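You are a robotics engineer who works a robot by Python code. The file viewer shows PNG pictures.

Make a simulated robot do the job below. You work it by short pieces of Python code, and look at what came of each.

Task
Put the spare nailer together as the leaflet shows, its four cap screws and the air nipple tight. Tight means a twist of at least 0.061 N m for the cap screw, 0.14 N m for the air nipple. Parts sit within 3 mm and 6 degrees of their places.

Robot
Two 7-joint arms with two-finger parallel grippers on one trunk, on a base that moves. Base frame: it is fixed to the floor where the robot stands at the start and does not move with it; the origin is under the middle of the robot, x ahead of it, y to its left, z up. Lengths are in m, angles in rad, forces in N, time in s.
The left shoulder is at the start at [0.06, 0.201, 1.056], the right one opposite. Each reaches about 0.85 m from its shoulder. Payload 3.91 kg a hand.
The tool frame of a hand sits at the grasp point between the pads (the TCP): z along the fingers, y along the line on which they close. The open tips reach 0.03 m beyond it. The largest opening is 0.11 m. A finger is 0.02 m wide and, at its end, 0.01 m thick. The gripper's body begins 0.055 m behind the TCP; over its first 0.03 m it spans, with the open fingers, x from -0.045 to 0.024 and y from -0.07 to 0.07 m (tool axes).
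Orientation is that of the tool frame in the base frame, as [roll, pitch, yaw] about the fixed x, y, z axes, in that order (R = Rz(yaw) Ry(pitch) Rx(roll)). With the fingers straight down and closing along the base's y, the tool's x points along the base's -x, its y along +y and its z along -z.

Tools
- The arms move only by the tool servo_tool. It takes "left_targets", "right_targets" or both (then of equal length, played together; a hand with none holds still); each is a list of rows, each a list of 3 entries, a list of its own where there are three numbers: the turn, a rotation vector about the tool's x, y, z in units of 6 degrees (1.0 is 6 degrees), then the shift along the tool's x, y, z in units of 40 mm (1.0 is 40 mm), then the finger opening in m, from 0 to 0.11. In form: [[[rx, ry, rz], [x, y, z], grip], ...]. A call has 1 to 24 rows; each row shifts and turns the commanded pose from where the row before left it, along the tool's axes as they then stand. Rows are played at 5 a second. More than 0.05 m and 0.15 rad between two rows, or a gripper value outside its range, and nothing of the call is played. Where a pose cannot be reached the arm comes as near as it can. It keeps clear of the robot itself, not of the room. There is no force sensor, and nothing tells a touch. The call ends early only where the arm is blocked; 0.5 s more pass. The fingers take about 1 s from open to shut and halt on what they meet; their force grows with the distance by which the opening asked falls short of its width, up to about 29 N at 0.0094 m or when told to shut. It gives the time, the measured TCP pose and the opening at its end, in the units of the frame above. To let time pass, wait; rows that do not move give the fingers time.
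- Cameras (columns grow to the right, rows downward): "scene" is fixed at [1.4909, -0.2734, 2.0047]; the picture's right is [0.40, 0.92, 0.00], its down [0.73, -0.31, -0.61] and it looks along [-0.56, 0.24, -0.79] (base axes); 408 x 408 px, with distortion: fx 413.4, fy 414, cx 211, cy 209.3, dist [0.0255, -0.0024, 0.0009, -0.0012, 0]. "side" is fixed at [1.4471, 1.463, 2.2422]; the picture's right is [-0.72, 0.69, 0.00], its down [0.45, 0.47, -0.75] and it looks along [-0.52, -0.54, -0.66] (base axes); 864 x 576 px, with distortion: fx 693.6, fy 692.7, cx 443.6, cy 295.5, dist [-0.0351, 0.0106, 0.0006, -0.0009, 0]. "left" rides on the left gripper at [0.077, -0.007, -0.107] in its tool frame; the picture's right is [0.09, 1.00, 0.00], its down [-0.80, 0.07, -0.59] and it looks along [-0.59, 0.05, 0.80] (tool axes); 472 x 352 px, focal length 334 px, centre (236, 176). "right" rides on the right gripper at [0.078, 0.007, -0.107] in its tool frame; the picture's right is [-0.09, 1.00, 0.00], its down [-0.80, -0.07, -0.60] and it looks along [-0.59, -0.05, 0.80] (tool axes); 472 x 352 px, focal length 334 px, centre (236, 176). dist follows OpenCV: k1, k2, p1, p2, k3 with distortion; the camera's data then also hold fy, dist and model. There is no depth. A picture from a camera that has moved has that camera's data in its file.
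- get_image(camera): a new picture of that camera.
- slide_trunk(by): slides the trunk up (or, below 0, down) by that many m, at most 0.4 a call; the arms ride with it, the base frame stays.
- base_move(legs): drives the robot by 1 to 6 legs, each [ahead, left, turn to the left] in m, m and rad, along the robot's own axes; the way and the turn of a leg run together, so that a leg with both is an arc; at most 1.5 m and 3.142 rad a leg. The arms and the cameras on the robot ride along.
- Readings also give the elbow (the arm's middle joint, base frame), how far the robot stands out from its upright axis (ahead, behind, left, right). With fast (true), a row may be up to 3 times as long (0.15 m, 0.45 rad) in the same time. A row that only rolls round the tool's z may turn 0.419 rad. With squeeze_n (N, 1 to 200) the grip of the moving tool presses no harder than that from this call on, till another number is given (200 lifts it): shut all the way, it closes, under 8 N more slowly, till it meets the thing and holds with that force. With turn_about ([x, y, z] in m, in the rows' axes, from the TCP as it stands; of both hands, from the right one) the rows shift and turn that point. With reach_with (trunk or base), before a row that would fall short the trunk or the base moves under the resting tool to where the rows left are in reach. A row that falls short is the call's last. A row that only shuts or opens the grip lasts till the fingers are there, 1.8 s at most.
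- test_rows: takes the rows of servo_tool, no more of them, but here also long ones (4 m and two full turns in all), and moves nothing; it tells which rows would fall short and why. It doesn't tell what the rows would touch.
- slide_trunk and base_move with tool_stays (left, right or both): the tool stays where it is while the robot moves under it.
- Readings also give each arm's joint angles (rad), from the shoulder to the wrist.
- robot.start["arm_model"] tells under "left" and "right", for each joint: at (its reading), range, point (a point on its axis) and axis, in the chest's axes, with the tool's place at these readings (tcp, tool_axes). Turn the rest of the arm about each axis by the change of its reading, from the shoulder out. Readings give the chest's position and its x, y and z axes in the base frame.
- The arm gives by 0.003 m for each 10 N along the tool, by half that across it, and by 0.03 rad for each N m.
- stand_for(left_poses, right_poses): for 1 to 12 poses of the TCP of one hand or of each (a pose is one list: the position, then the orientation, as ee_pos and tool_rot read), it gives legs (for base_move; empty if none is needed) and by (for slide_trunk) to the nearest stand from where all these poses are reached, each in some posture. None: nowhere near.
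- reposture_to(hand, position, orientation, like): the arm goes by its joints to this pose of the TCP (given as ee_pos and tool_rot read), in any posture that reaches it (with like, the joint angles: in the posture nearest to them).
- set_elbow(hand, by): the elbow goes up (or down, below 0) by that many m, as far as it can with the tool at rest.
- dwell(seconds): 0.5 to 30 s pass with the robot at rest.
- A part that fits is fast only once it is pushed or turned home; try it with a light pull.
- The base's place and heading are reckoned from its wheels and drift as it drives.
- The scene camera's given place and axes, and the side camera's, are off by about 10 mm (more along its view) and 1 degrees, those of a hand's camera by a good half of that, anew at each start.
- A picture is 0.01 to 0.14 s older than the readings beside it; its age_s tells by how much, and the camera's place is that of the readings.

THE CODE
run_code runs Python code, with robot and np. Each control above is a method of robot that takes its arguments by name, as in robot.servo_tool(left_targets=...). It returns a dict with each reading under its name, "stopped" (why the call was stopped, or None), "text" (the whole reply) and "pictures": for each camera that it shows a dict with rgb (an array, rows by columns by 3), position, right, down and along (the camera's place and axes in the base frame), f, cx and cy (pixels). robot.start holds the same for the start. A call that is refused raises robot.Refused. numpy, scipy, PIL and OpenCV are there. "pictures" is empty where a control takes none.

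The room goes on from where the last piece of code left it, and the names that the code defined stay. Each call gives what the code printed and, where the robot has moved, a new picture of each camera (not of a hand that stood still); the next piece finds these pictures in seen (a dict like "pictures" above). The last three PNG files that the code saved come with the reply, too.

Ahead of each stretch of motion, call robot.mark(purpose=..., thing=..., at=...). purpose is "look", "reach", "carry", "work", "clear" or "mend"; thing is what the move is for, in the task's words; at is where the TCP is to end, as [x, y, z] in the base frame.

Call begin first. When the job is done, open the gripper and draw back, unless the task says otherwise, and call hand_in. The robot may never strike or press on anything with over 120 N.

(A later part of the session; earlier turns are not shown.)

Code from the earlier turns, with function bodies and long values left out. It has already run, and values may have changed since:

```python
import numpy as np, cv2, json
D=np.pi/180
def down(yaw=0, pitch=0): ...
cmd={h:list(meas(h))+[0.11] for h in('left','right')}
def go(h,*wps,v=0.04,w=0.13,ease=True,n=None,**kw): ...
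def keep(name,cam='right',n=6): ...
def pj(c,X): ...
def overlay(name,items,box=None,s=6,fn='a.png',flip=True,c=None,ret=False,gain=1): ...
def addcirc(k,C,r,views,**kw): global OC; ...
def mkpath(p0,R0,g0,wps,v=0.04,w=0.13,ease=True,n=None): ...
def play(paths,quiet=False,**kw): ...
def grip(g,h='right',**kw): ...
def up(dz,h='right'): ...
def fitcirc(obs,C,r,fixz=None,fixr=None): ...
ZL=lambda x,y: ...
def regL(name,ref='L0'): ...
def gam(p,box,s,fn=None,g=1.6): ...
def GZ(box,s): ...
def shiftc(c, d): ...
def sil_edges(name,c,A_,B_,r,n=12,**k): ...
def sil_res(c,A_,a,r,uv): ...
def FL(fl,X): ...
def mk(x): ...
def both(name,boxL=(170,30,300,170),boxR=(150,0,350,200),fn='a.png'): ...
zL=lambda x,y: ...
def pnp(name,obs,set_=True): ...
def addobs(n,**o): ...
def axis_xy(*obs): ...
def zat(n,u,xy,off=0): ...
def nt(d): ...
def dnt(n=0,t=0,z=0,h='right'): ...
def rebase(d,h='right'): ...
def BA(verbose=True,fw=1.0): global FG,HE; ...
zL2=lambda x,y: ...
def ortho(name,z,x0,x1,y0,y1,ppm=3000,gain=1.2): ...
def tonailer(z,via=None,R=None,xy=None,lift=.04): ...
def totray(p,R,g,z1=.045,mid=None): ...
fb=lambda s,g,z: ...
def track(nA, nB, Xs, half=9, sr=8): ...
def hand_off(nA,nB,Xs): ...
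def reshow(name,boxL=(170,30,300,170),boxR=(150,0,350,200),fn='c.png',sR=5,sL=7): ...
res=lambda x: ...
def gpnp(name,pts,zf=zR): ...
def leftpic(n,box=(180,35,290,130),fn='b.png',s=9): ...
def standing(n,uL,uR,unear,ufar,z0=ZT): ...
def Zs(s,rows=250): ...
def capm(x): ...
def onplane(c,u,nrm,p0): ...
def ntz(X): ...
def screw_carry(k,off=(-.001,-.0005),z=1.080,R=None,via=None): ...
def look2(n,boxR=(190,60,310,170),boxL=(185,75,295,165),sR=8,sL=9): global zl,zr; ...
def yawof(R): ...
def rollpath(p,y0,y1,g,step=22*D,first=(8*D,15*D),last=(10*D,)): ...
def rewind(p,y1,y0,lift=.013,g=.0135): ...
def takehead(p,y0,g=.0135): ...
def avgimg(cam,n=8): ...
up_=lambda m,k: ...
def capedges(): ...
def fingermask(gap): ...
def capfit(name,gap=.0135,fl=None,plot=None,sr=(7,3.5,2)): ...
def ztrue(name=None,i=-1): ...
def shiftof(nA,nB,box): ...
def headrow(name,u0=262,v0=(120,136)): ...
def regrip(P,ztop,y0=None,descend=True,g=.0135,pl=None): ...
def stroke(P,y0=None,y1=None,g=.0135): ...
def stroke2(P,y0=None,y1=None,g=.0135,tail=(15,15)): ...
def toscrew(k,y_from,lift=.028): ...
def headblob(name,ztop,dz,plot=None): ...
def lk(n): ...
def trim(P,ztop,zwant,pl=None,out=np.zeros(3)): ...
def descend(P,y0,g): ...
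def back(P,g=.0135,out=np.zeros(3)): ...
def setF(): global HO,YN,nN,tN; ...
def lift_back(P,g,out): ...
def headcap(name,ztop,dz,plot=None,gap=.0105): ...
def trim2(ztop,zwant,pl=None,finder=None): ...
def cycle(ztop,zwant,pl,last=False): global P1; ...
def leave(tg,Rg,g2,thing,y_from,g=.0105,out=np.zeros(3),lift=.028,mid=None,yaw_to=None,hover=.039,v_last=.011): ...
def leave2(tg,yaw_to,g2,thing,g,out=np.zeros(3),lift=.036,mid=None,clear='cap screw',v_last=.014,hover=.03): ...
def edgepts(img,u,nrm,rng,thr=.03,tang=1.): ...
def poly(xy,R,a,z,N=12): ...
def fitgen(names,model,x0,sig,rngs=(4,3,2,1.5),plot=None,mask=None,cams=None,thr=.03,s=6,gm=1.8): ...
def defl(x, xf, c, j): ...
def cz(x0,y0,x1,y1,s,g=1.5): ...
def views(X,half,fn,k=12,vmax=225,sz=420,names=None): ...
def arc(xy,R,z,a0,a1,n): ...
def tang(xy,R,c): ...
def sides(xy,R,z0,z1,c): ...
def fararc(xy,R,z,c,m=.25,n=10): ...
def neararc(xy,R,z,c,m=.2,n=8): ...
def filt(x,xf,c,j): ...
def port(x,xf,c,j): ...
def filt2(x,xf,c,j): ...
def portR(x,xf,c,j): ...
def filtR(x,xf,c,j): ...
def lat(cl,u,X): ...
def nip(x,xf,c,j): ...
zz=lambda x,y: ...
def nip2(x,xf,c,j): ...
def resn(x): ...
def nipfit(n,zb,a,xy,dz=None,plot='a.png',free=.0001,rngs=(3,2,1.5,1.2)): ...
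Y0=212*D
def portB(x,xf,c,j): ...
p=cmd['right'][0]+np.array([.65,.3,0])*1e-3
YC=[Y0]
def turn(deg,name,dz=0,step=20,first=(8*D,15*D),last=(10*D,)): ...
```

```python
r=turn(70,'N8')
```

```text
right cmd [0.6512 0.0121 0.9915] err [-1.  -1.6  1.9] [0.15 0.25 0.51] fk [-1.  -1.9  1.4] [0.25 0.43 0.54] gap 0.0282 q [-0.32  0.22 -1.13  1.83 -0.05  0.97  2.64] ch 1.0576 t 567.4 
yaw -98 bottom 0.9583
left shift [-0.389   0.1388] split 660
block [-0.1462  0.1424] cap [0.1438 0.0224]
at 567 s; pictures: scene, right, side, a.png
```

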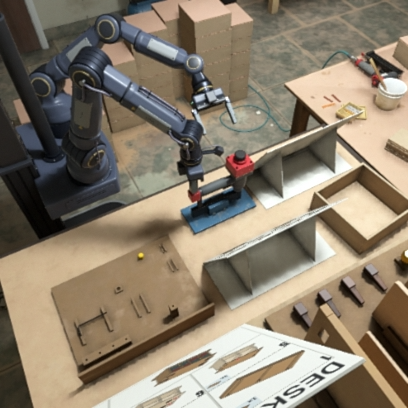

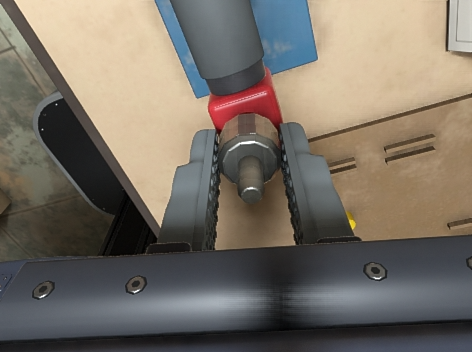

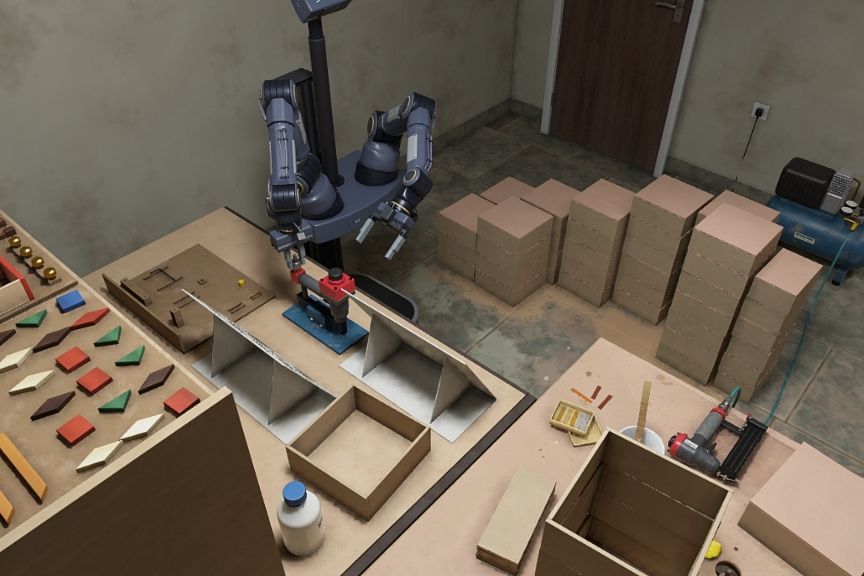

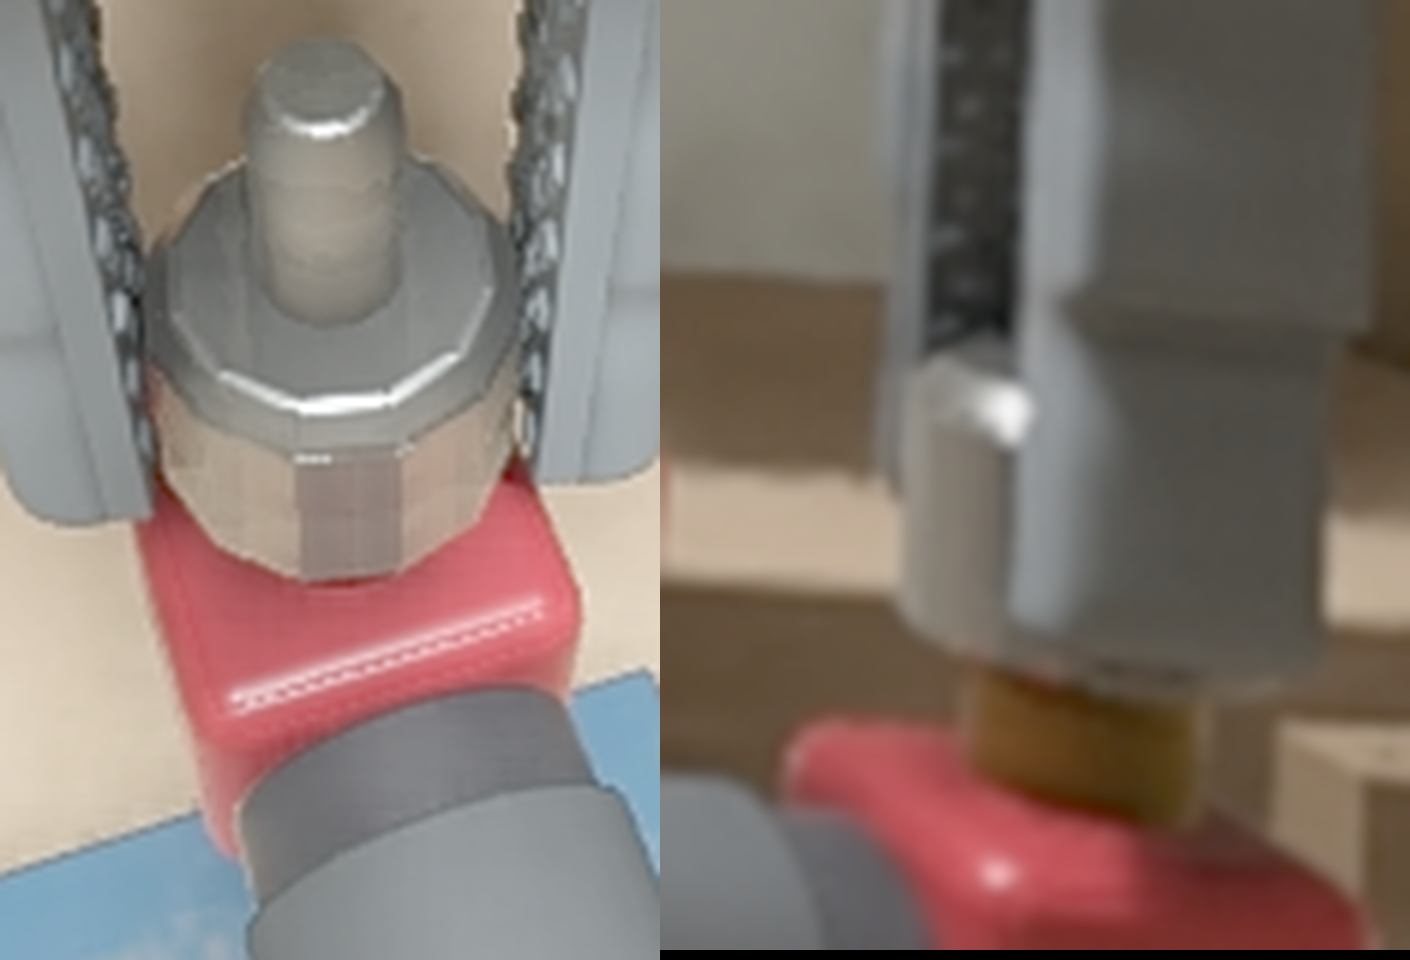

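```python
def wind(deg,name,g=.037,dz=0):
    p=cmd['right'][0]+[0,0,dz*1e-3];y0=YC[0];y1=y0+deg*D
    r=play({'right':[(p,down(y0),g)]+rollpath(p,y0,y1,g,step=23.5*D,first=(9*D,17*D),last=(14*D,))});YC[0]=y1
    look2(name,boxR=(195,50,305,210),sR=6,boxL=(0,20,75,115),sL=10)
    d=regL('L'+name)[0]-regL('LN4')[0]
    print('block',shiftof('LN4','L'+name,(18,14,62,34))[0]-d,'cap',shiftof('LN4','L'+name,(185,70,205,105))[0]-d,'ztrue %.4f'%ztrue())
    return r
r=wind(300,'N9',dz=.8)
x,o=nipfit('N9',.9577,YC[0]+15*D,cmd['right'][0][:2],plot='b.png',free=.001)
```

```text
right cmd [0.6512 0.0121 0.9923] err [-1.4 -0.6  1.2] [0.09 0.16 0.4 ] fk [-1.2 -0.9  0.9] [0.17 0.15 0.45] gap 0.0372 q [ 0.27  0.12 -0.42  1.83 -0.26  1.   -2.4 ] ch 1.0573 t 571.5 
left shift [-0.1256  0.0094] split 660
block [-0.3797 -5.4482] cap [0.1403 0.0318] ztrue 0.9935
n 178 inl 130
N9 xy [0.6511 0.0109] zb 0.9584 in hand [-0.54  1.12 35.19] flat vs hand 1.0
at 571 s; pictures: scene, right, side, a.png, b.png
```

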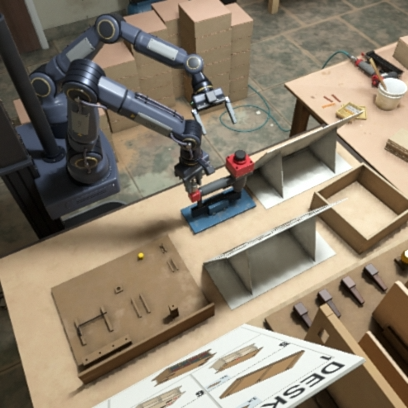

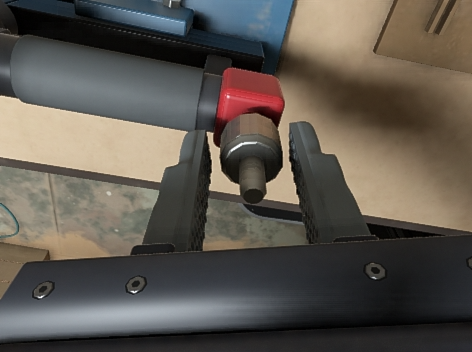

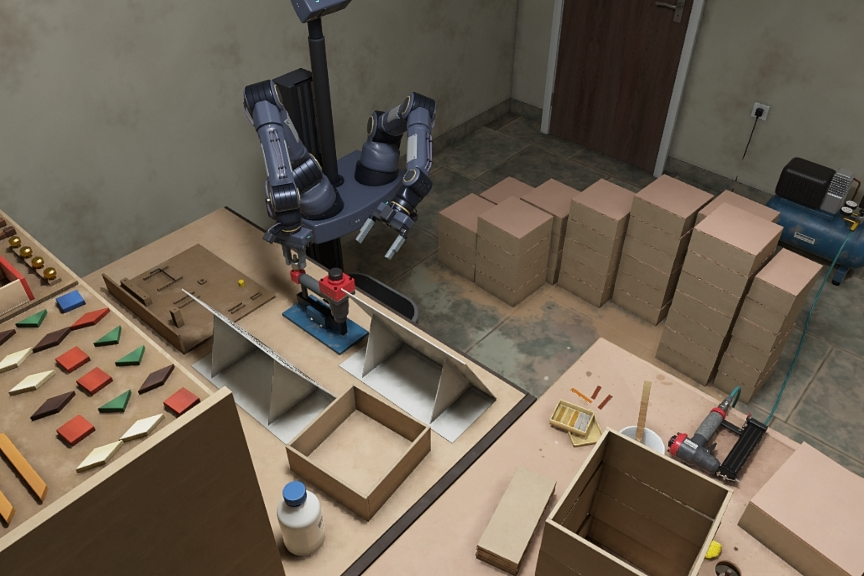

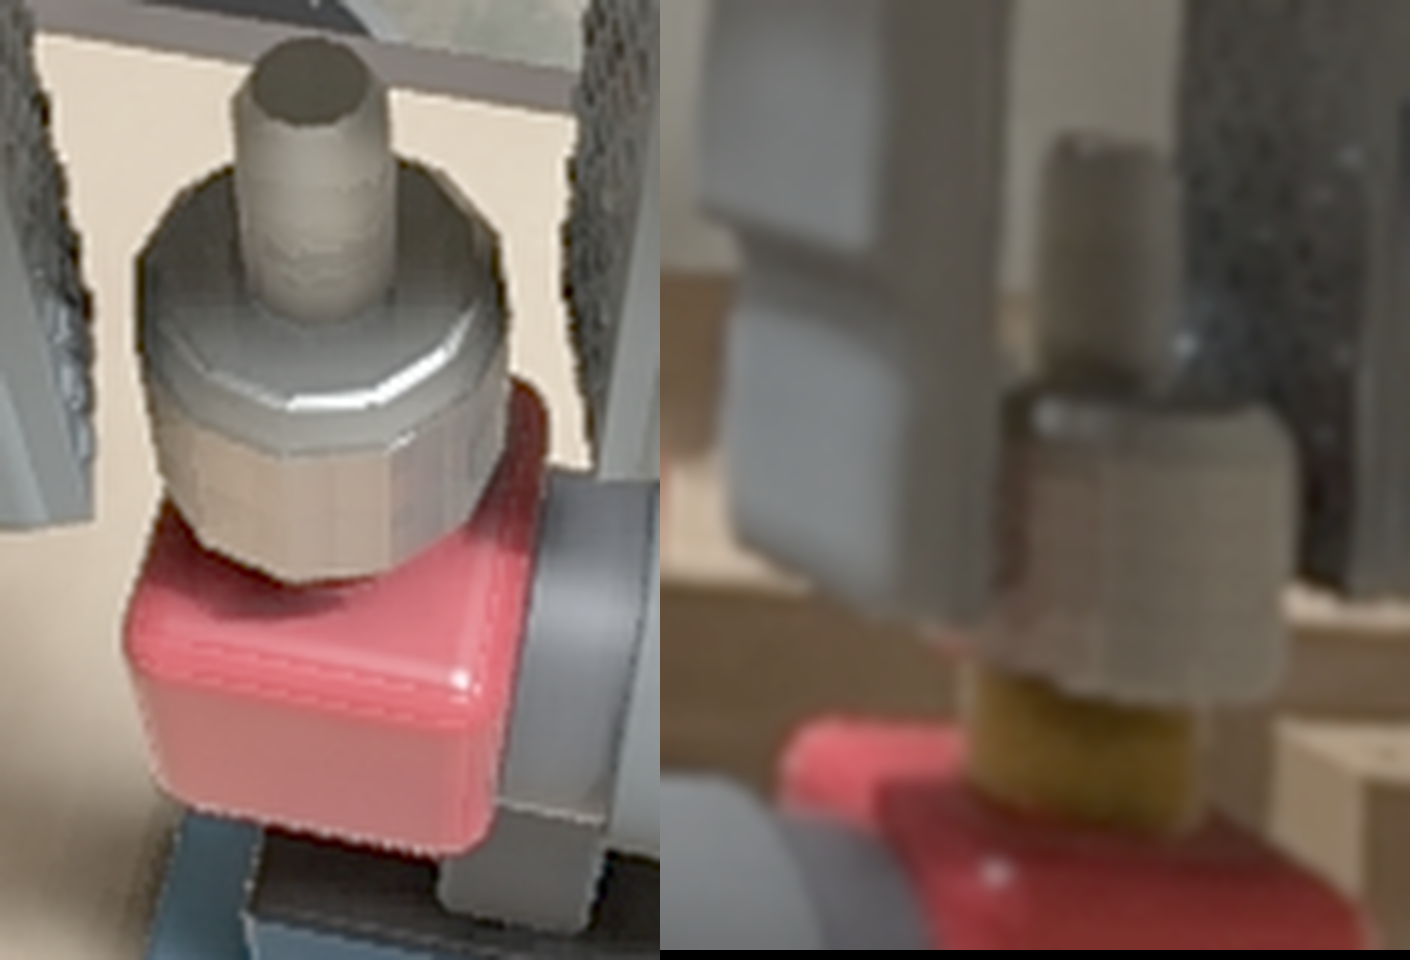

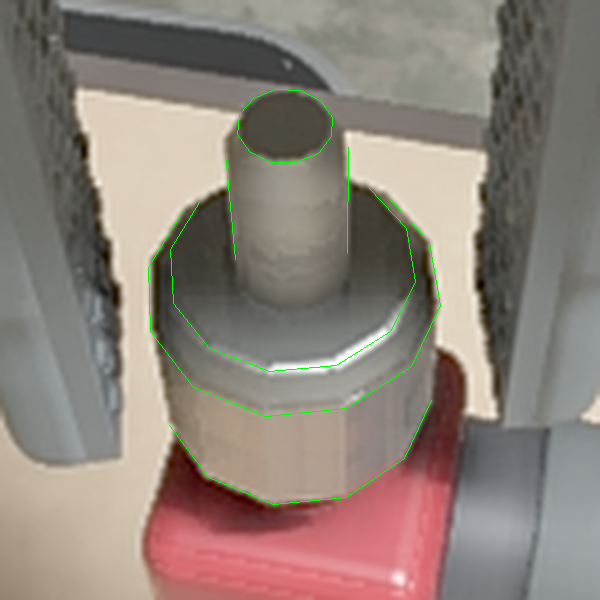

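```python
ZB=[.9582];CNT=[10]
def nshift(name):
    d=regL('L'+name)[0]-regL('LN4')[0];return shiftof('LN4','L'+name,(185,70,205,105))[0]-d
def state(r,plot=None):
    CNT[0]+=1;n='N%d'%CNT[0];look2(n,boxR=(195,50,305,210),sR=6,boxL=(0,20,75,115),sL=10)
    zb=ZB[0];best=None
    x,o=nipfit(n,zb,YC[0]+15.7*D,cmd['right'][0][:2]+[0,-.0007],plot=plot,free=.001)
    fl=((x[0]-YC[0])/D)%30-15;s=nshift(n);print('   yaw %.0f gap %.4f nailer shift px'%(YC[0]/D,r['right_finger_gap']),np.round(s,2))
    return fl,o,s,r['right_finger_gap']
def half(deg,close=None,sq=8):
    y0=YC[0];y1=y0-deg*D;p=cmd['right'][0].copy();pa=[]
    if close is not None:
        p=p+close
        if np.linalg.norm(close)>0: pa+=[(p.copy(),down(y0),cmd['right'][2])]
        pa+=[(p.copy(),down(y0),0.)]
    dz=-.0014*deg/360;p=p+[0,0,dz];pa+=[(p,down(y0-7*D),0.)]+rollpath(p,y0-7*D,y1,0.,step=21*D,first=(15*D,),last=(10*D,))
    r=play({'right':pa},squeeze_n=sq);YC[0]=y1;ZB[0]+=dz
    return state(r)
def ok(st): return abs(st[0]-.8)<2.5 and np.abs(st[2]).max()<.9 and st[3]<.0289
st=half(150,close=np.array([.0002,-.00045,0]))
if ok(st): st=half(150)
print(ok(st))
```

```text
right cmd [0.6513 0.0116 0.9917] err [-2.5 -1.9  1.1] [-0.07  0.46 -0.29] fk [-1.8 -2.4  1.5] [-0.02  0.52 -0.22] gap 0.0281 q [ 0.02  0.14 -0.71  1.83 -0.2   0.99  0.17] ch 1.0549 t 575.1 
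left shift [-0.5286  0.154 ] split 660
n 179 inl 147
N11 xy [0.6517 0.0127] zb 0.9568 in hand [-1.06  0.42 35.22] flat vs hand 0.4
   yaw 52 gap 0.0281 nailer shift px [ 0.09 -0.01]
right cmd [0.6513 0.0116 0.9911] err [-1.  -1.3  0.7] [-0.06  0.39  0.05] fk [-0.9 -1.8  1.2] [ 0.11  0.38 -0.08] gap 0.0279 q [-0.3   0.22 -1.11  1.83 -0.06  0.97  2.66] ch 1.0554 t 577.3 
left shift [0.0223 0.1083] split 660
n 178 inl 125
N12 xy [0.6518 0.0119] zb 0.9582 in hand [ 0.34  0.36 33.1 ] flat vs hand 0.7
   yaw -98 gap 0.0279 nailer shift px [ 0.03 -0.01]
True
at 577 s; pictures: scene, right, side, a.png
```

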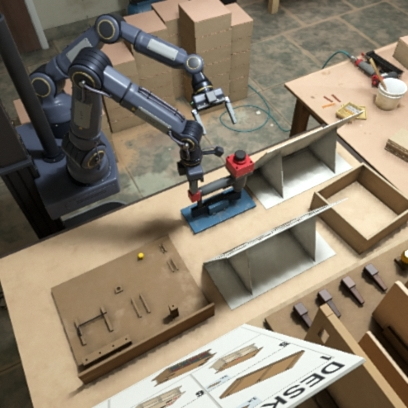

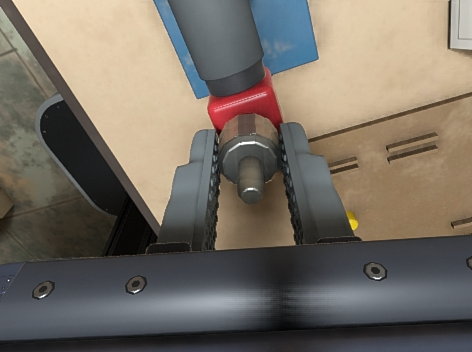

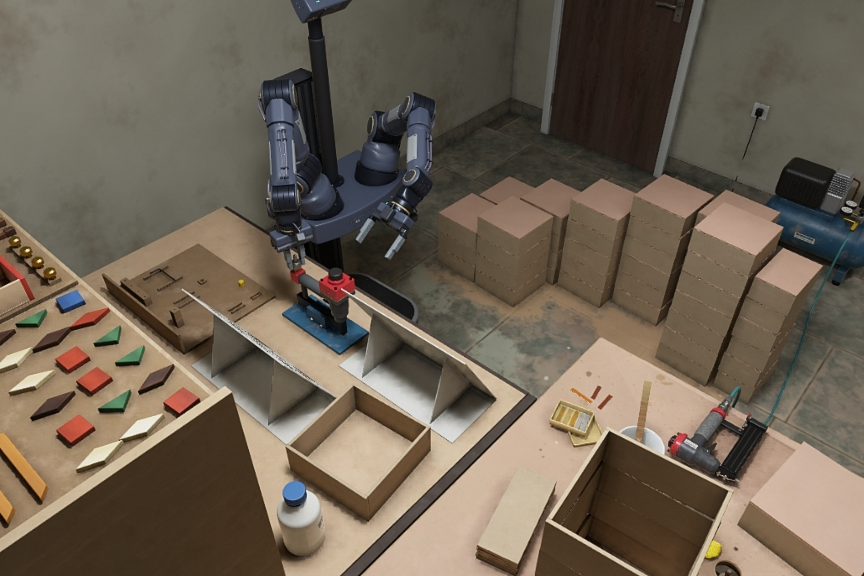

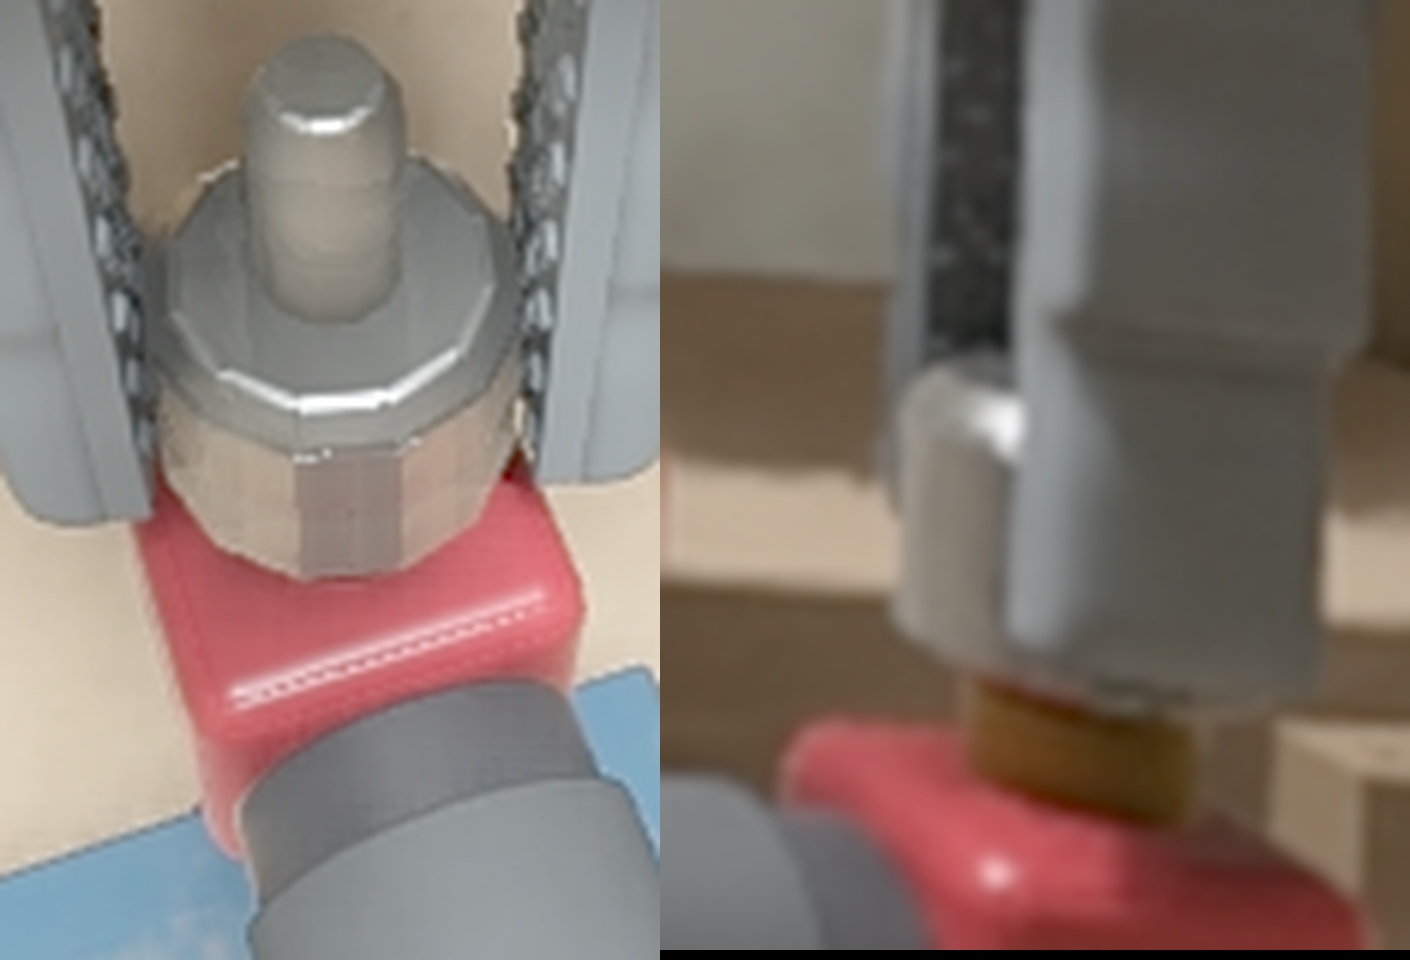

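```python
print(shiftof('LN8','LN12',(40,45,54,85)))
def cyc():
    p=cmd['right'][0].copy();y0=YC[0];y1=y0+300*D;g=.036
    r=play({'right':[(p,down(y0),g)]+rollpath(p,y0,y1,g,step=23.5*D,first=(9*D,17*D),last=(14*D,))},quiet=True);YC[0]=y1
    CNT[0]+=1;n='N%d'%CNT[0];keep(n,n=6);keep('L'+n,'left',6)
    x,o=nipfit(n,ZB[0],YC[0]+15.7*D,cmd['right'][0][:2]+[0,-.0007],plot=None)
    d=np.array([o[0]+.4,o[1]-.42,0]);print('   off',np.round(d,2),'stem',shiftof('LN9','L'+n,(24,92,40,108)))
    assert np.linalg.norm(d)<2
    cl=np.zeros(3) if np.linalg.norm(d)<.6 else .7e-3*(cmd['right'][1]@d)
    st=half(150,close=cl)
    if ok(st): st=half(150)
    return ok(st)
print(cyc())
```

```text
(array([ 0.1 , -1.09]), 0.983)
n 181 inl 121
N13 xy [0.6506 0.0112] zb 0.9576 in hand [-0.9   0.14 34.11] flat vs hand -0.0
   off [-0.5  -0.28  0.  ] stem (array([-0.63, -1.25]), 0.969)
right cmd [0.6513 0.0116 0.9905] err [-2.8 -1.4 -0.9] [-0.13  0.29 -0.11] fk [-1.8 -3.   0.7] [-0.07  0.25 -0.12] gap 0.0282 q [ 0.03  0.14 -0.69  1.83 -0.21  0.98  0.18] ch 1.0564 t 584.4 
left shift [-0.1671  0.1618] split 660
n 179 inl 150
N14 xy [0.6517 0.0127] zb 0.9559 in hand [-1.09  0.39 34.32] flat vs hand 0.5
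   yaw 52 gap 0.0282 nailer shift px [ 0.09 -0.02]
right cmd [0.6513 0.0116 0.99  ] err [-0.8 -0.5  0.2] [-0.2   0.24  0.05] fk [-1.6 -1.8  0.3] [-0.07  0.43  0.19] gap 0.0279 q [-0.29  0.22 -1.1   1.83 -0.06  0.97  2.66] ch 1.0560 t 586.6 
left shift [-0.3951  0.1232] split 660
n 179 inl 120
N15 xy [0.6516 0.0113] zb 0.9560 in hand [-0.27  0.3  33.79] flat vs hand 1.8
   yaw -98 gap 0.0279 nailer shift px [0.11 0.04]
True
at 587 s; pictures: scene, side, a.png
```

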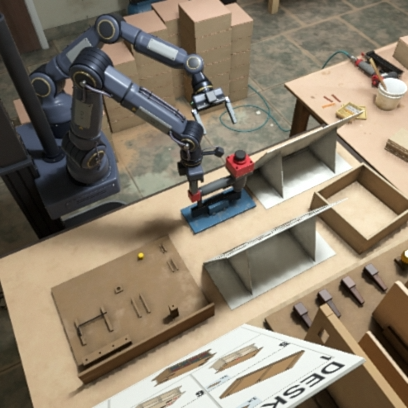

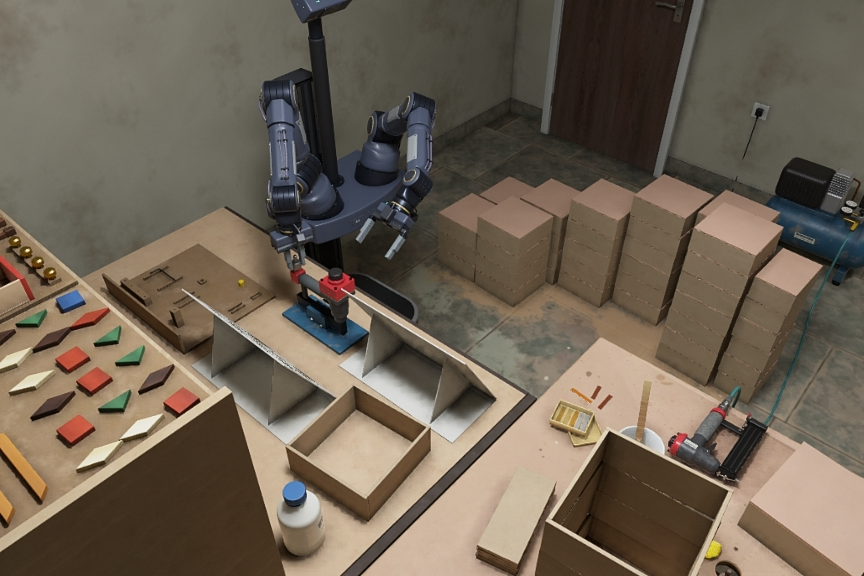

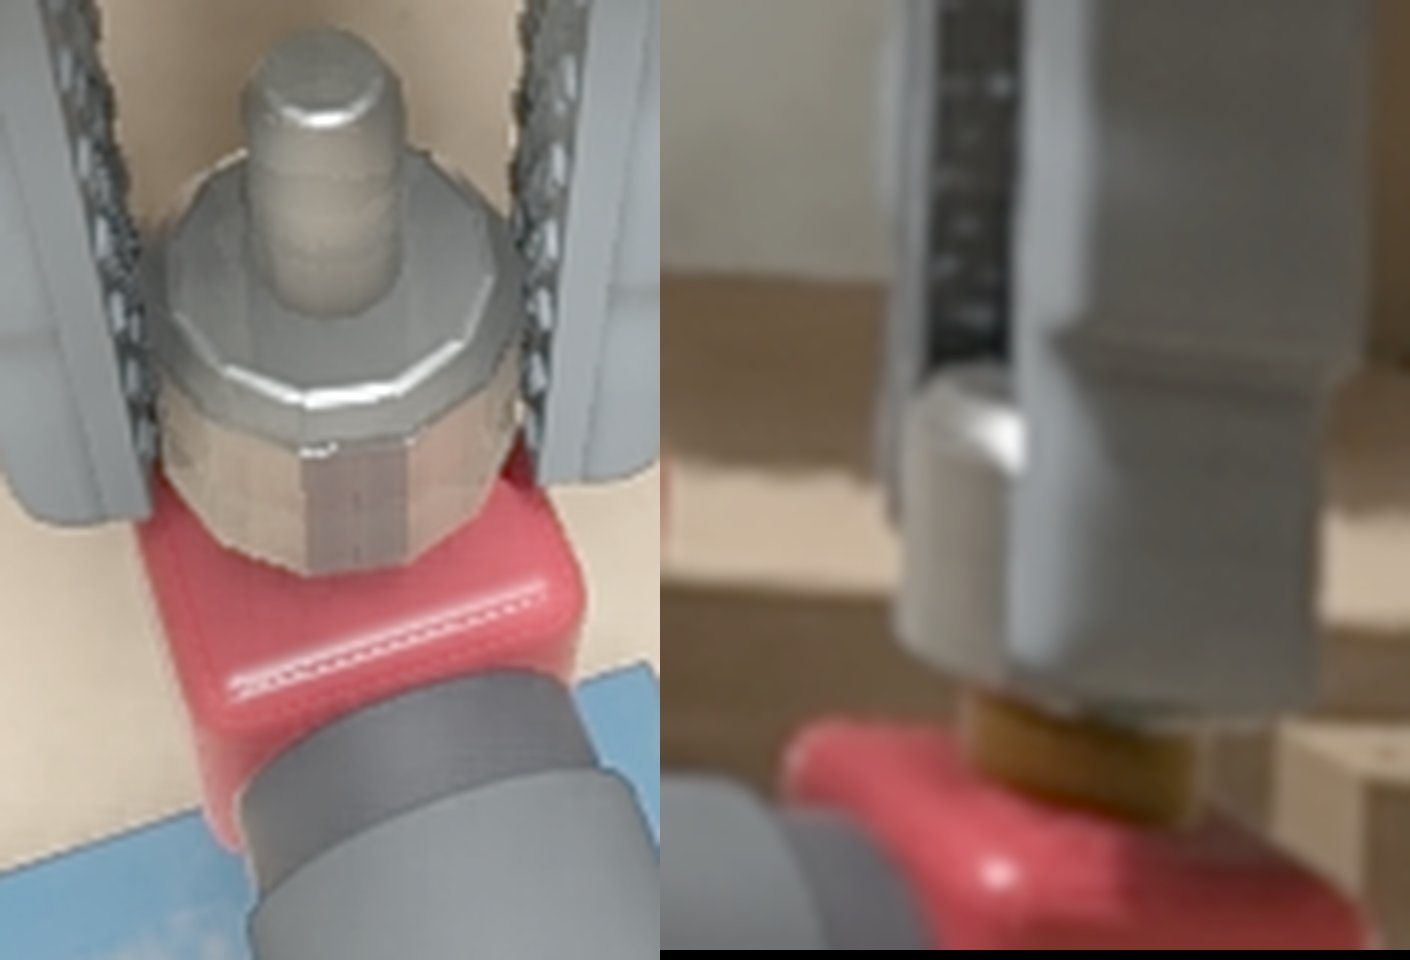

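```python
print(shiftof('LN12','LN15',(40,45,54,85)))
def backcheck(deg=300):
    p=cmd['right'][0].copy();y0=YC[0];y1=y0+deg*D;g=.036
    r=play({'right':[(p,down(y0),g)]+rollpath(p,y0,y1,g,step=23.5*D,first=(9*D,17*D),last=(14*D,))},quiet=True);YC[0]=y1
    CNT[0]+=1;n='N%d'%CNT[0];keep(n,n=6);keep('L'+n,'left',6)
    x,o=nipfit(n,ZB[0],YC[0]+15.7*D,cmd['right'][0][:2]+[0,-.0007],plot=None)
    d=np.array([o[0]+.4,o[1]-.42,0]);print('   off',np.round(d,2),'stem',shiftof('LN9','L'+n,(24,92,40,108)))
    assert np.linalg.norm(d)<2
    return np.zeros(3) if np.linalg.norm(d)<.6 else .7e-3*(cmd['right'][1]@d)
cl=backcheck(301)
st=half(75,close=cl);print(ok(st))
```

```text
(array([ 0.01, -1.16]), 0.978)
n 179 inl 134
N16 xy [0.6501 0.0112] zb 0.9559 in hand [-1.31 -0.02 34.71] flat vs hand 1.6
   off [-0.91 -0.44  0.  ] stem (array([-0.71, -2.36]), 0.947)
right cmd [0.6506 0.0117 0.9897] err [-0.  -1.6  0.2] [-0.04  0.23  0.09] fk [-1.  -2.3  0.6] [-0.05  0.2   0.15] gap 0.0279 q [ 0.2   0.13 -0.5   1.83 -0.25  0.99 -1.12] ch 1.0567 t 593.6 
left shift [-0.0497  0.0753] split 660
n 181 inl 130
N17 xy [0.6497 0.012 ] zb 0.9548 in hand [-0.86  0.52 35.17] flat vs hand 2.1
   yaw 128 gap 0.0279 nailer shift px [-0.01  0.06]
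True
at 594 s; pictures: scene, right, side, a.png
```

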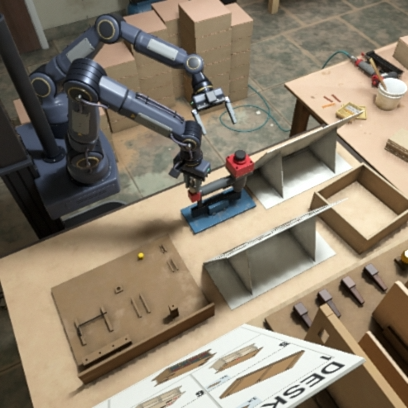

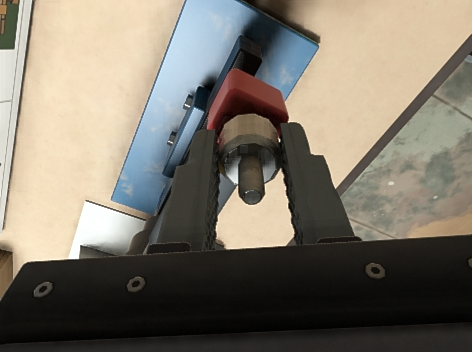

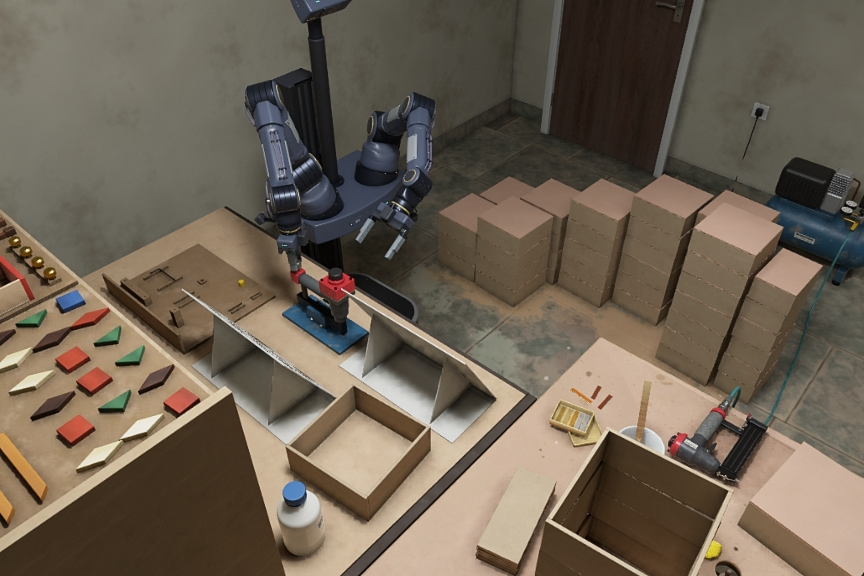

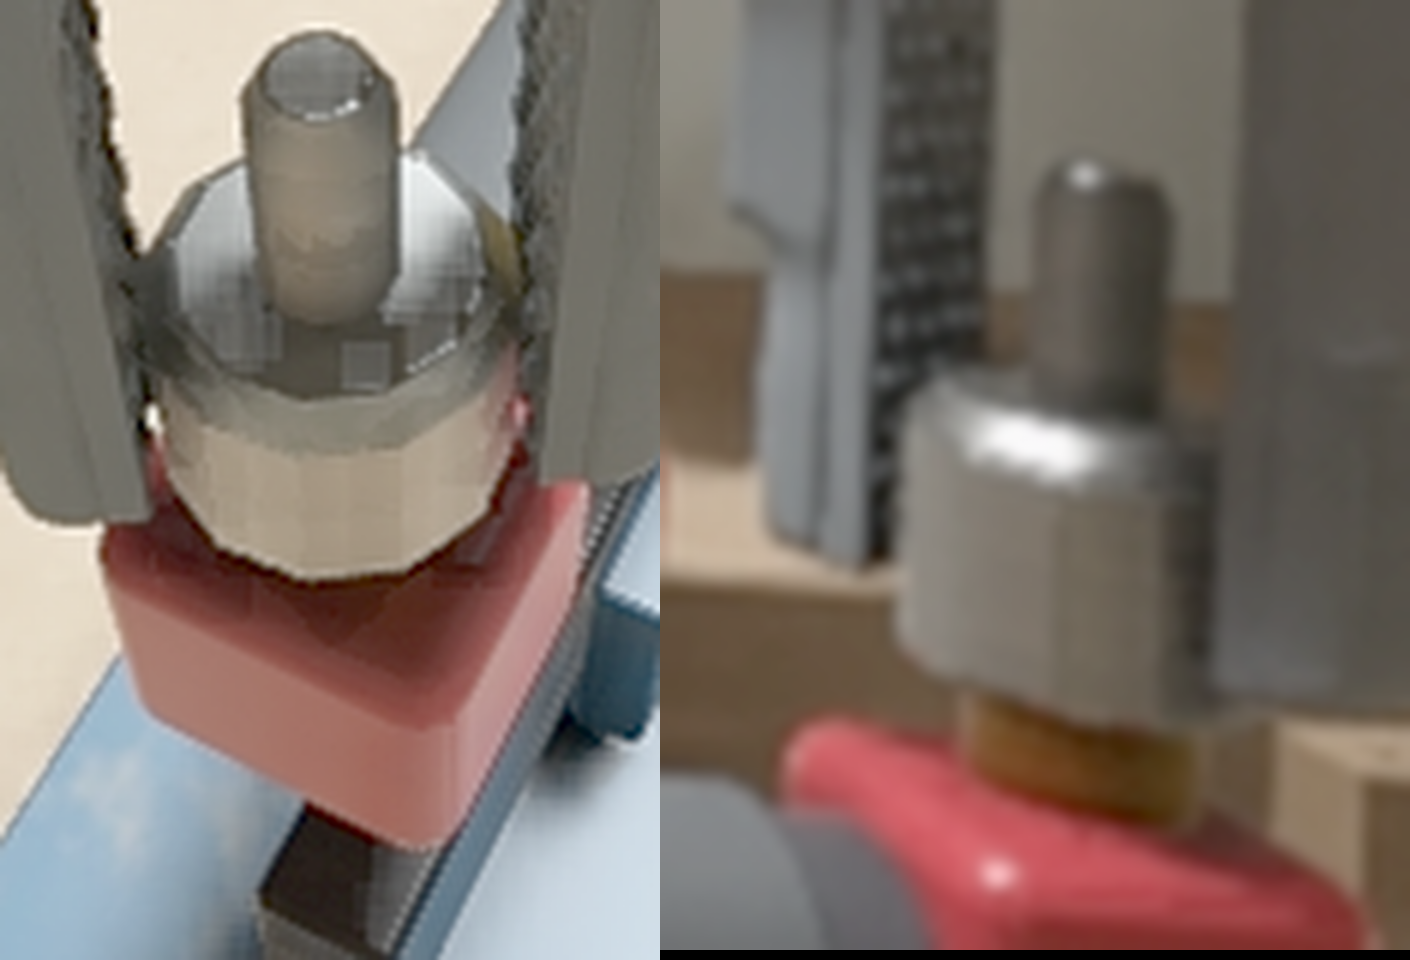

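```python
def ok(st): return abs(st[0]-1.5)<3 and np.abs(st[2]).max()<.9 and st[3]<.0287
st=half(105)
if ok(st): st=half(122)
print(ok(st))
```

```text
right cmd [0.6506 0.0117 0.9893] err [ 0.3 -1.1  0.2] [ 0.17 -0.3  -0.16] fk [-0.8 -1.9  0.9] [ 0.29 -0.21 -0.11] gap 0.0283 q [-0.02  0.14 -0.76  1.84 -0.2   0.97  0.67] ch 1.0568 t 595.4 
left shift [0.0591 0.0268] split 660
n 179 inl 150
N18 xy [0.6498 0.0118] zb 0.9553 in hand [ 0.71  0.45 34.48] flat vs hand -6.4
   yaw 23 gap 0.0283 nailer shift px [-0.09  0.09]
False
at 595 s; pictures: scene, right, side, a.png
```

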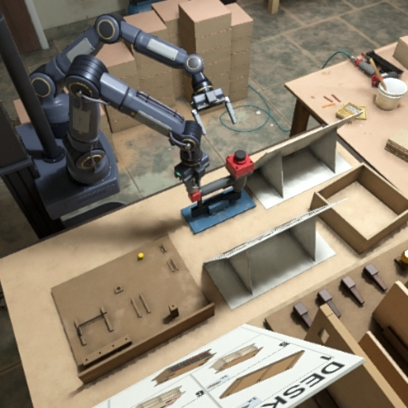

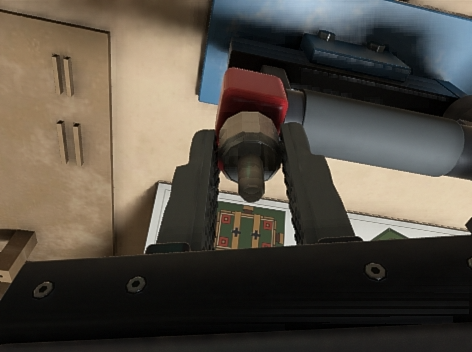

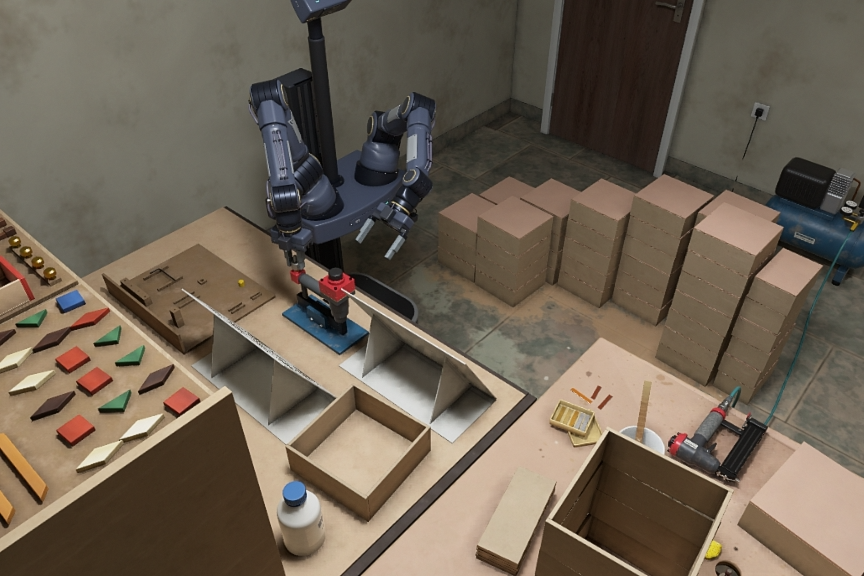

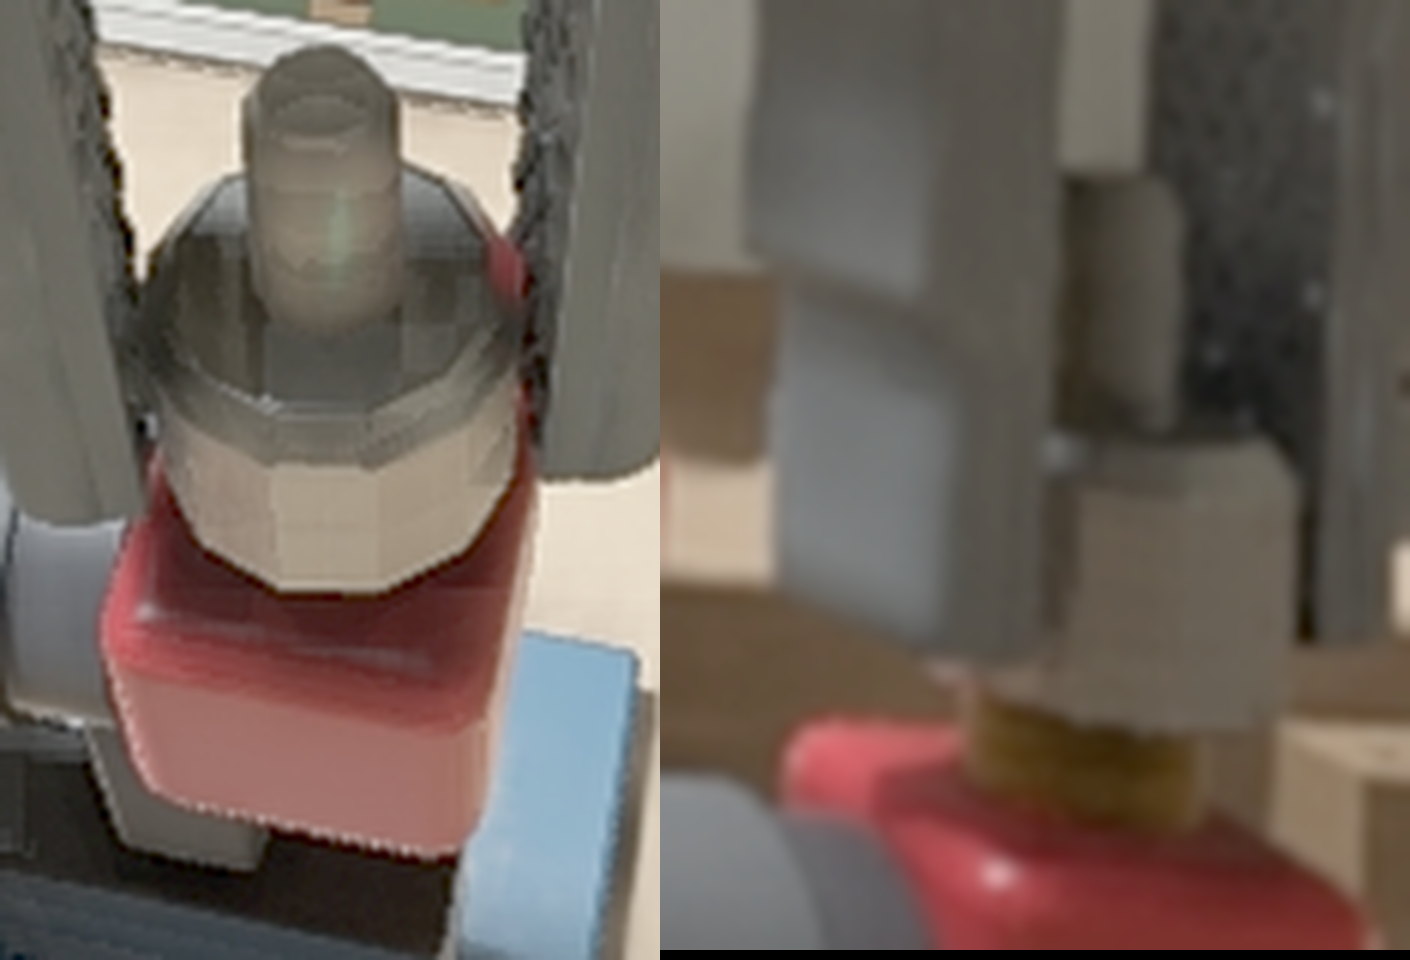

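```python
def tight(deg,sq,name):
    y0=YC[0];p=cmd['right'][0].copy();n=int(np.ceil(deg/7))
    pa=[(p,down(y0),0.)]+[(p,down(y0-deg*D*(i+1)/n),0.) for i in range(n)]
    r=play({'right':pa},squeeze_n=sq);YC[0]=y0-deg*D
    look2(name,boxR=(195,50,305,210),sR=6,boxL=(0,20,75,115),sL=10)
    out=[]
    for a in (5,15,25):
        x,o=nipfit(name,.9553,YC[0]+a*D,cmd['right'][0][:2]+[-.0007,0],plot=None,free=.001);out.append(round(x[0]/D%30,1))
    print('yaw %.1f'%(YC[0]/D),'vertex angle mod 30',out,'nailer',nshift(name))
    return r
print('before: vertex mod 30',(23+15-6.4)%30)
r=tight(24,16,'N19')
```

```text
before: vertex mod 30 1.6000000000000014
right cmd [0.6506 0.0117 0.9893] err [-0.1 -1.3  0.2] [-0.15  0.    0.62] fk [-0.9 -1.9  1. ] [ 0.03 -0.02  0.65] gap 0.028 q [-0.06  0.15 -0.8   1.83 -0.18  0.97  1.07] ch 1.0567 t 596.8 
left shift [-0.1691  0.2073] split 660
n 178 inl 140
N19 xy [0.6504 0.0121] zb 0.9554 in hand [ 0.27  0.4  34.34] flat vs hand 2.1
n 179 inl 140
N19 xy [0.6504 0.0121] zb 0.9554 in hand [ 0.25  0.4  34.36] flat vs hand 2.2
n 177 inl 132
N19 xy [0.6502 0.0121] zb 0.9557 in hand [ 0.43  0.37 34.06] flat vs hand 2.4
yaw -1.0 vertex angle mod 30 [np.float64(16.1), np.float64(16.2), np.float64(16.4)] nailer [-0.1062  0.0338]
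at 597 s; pictures: scene, right, side, a.png
```

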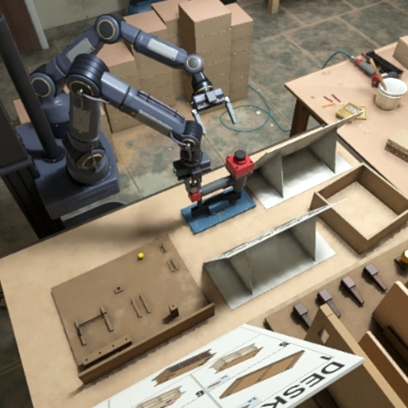

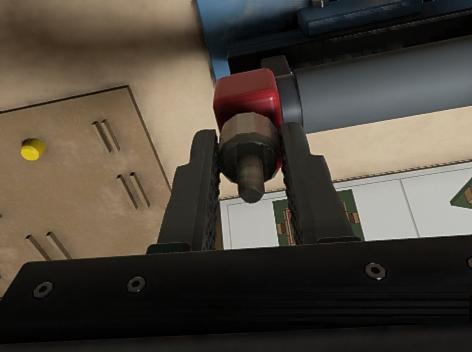

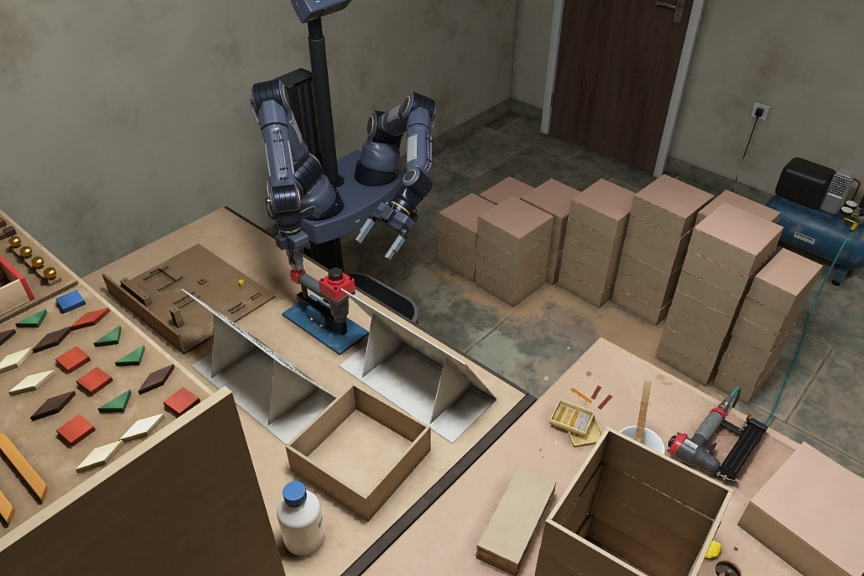

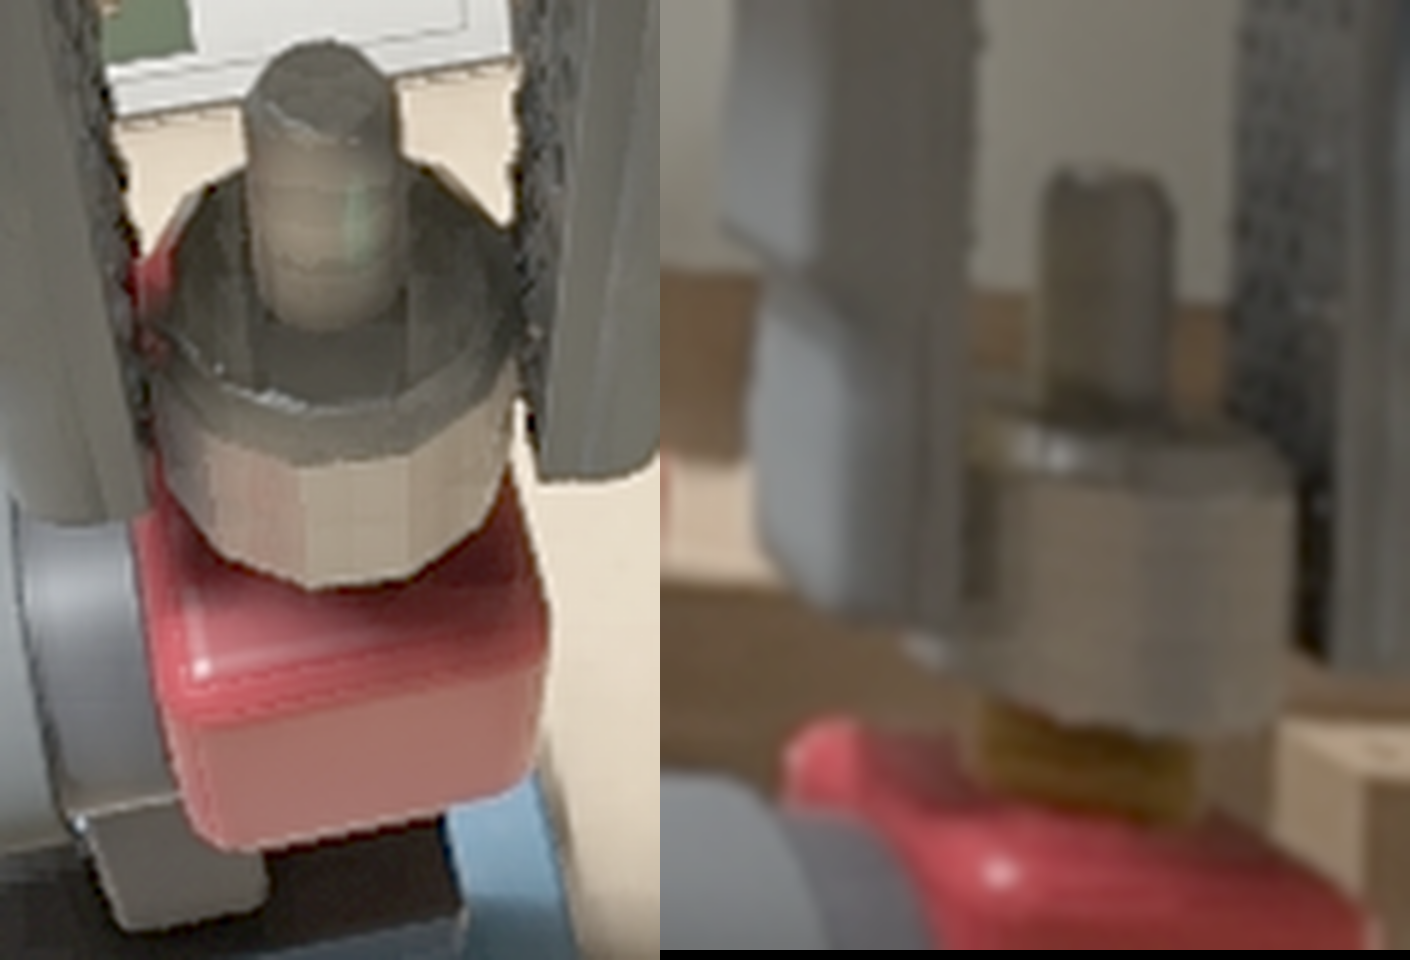

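```python
r=tight(20,16,'N20')
```

```text
right cmd [0.6506 0.0117 0.9893] err [ 0.4 -1.5  0.2] [-0.02  0.19 -0.06] fk [-0.7 -2.1  0.5] [-0.11  0.26  0.09] gap 0.0283 q [-0.09  0.16 -0.85  1.83 -0.16  0.97  1.4 ] ch 1.0567 t 598.4 
left shift [-0.2804  0.1541] split 660
n 174 inl 133
N20 xy [0.6503 0.0122] zb 0.9549 in hand [ 0.56  0.38 34.69] flat vs hand -8.4
n 177 inl 133
N20 xy [0.6502 0.0123] zb 0.9550 in hand [ 0.62  0.39 34.56] flat vs hand -7.2
n 163 inl 116
N20 xy [0.6501 0.0123] zb 0.9552 in hand [ 0.74  0.39 34.4 ] flat vs hand -8.7
yaw -21.0 vertex angle mod 30 [np.float64(15.6), np.float64(16.8), np.float64(15.3)] nailer [0.0651 0.0171]
at 598 s; pictures: scene, right, side, a.png
```

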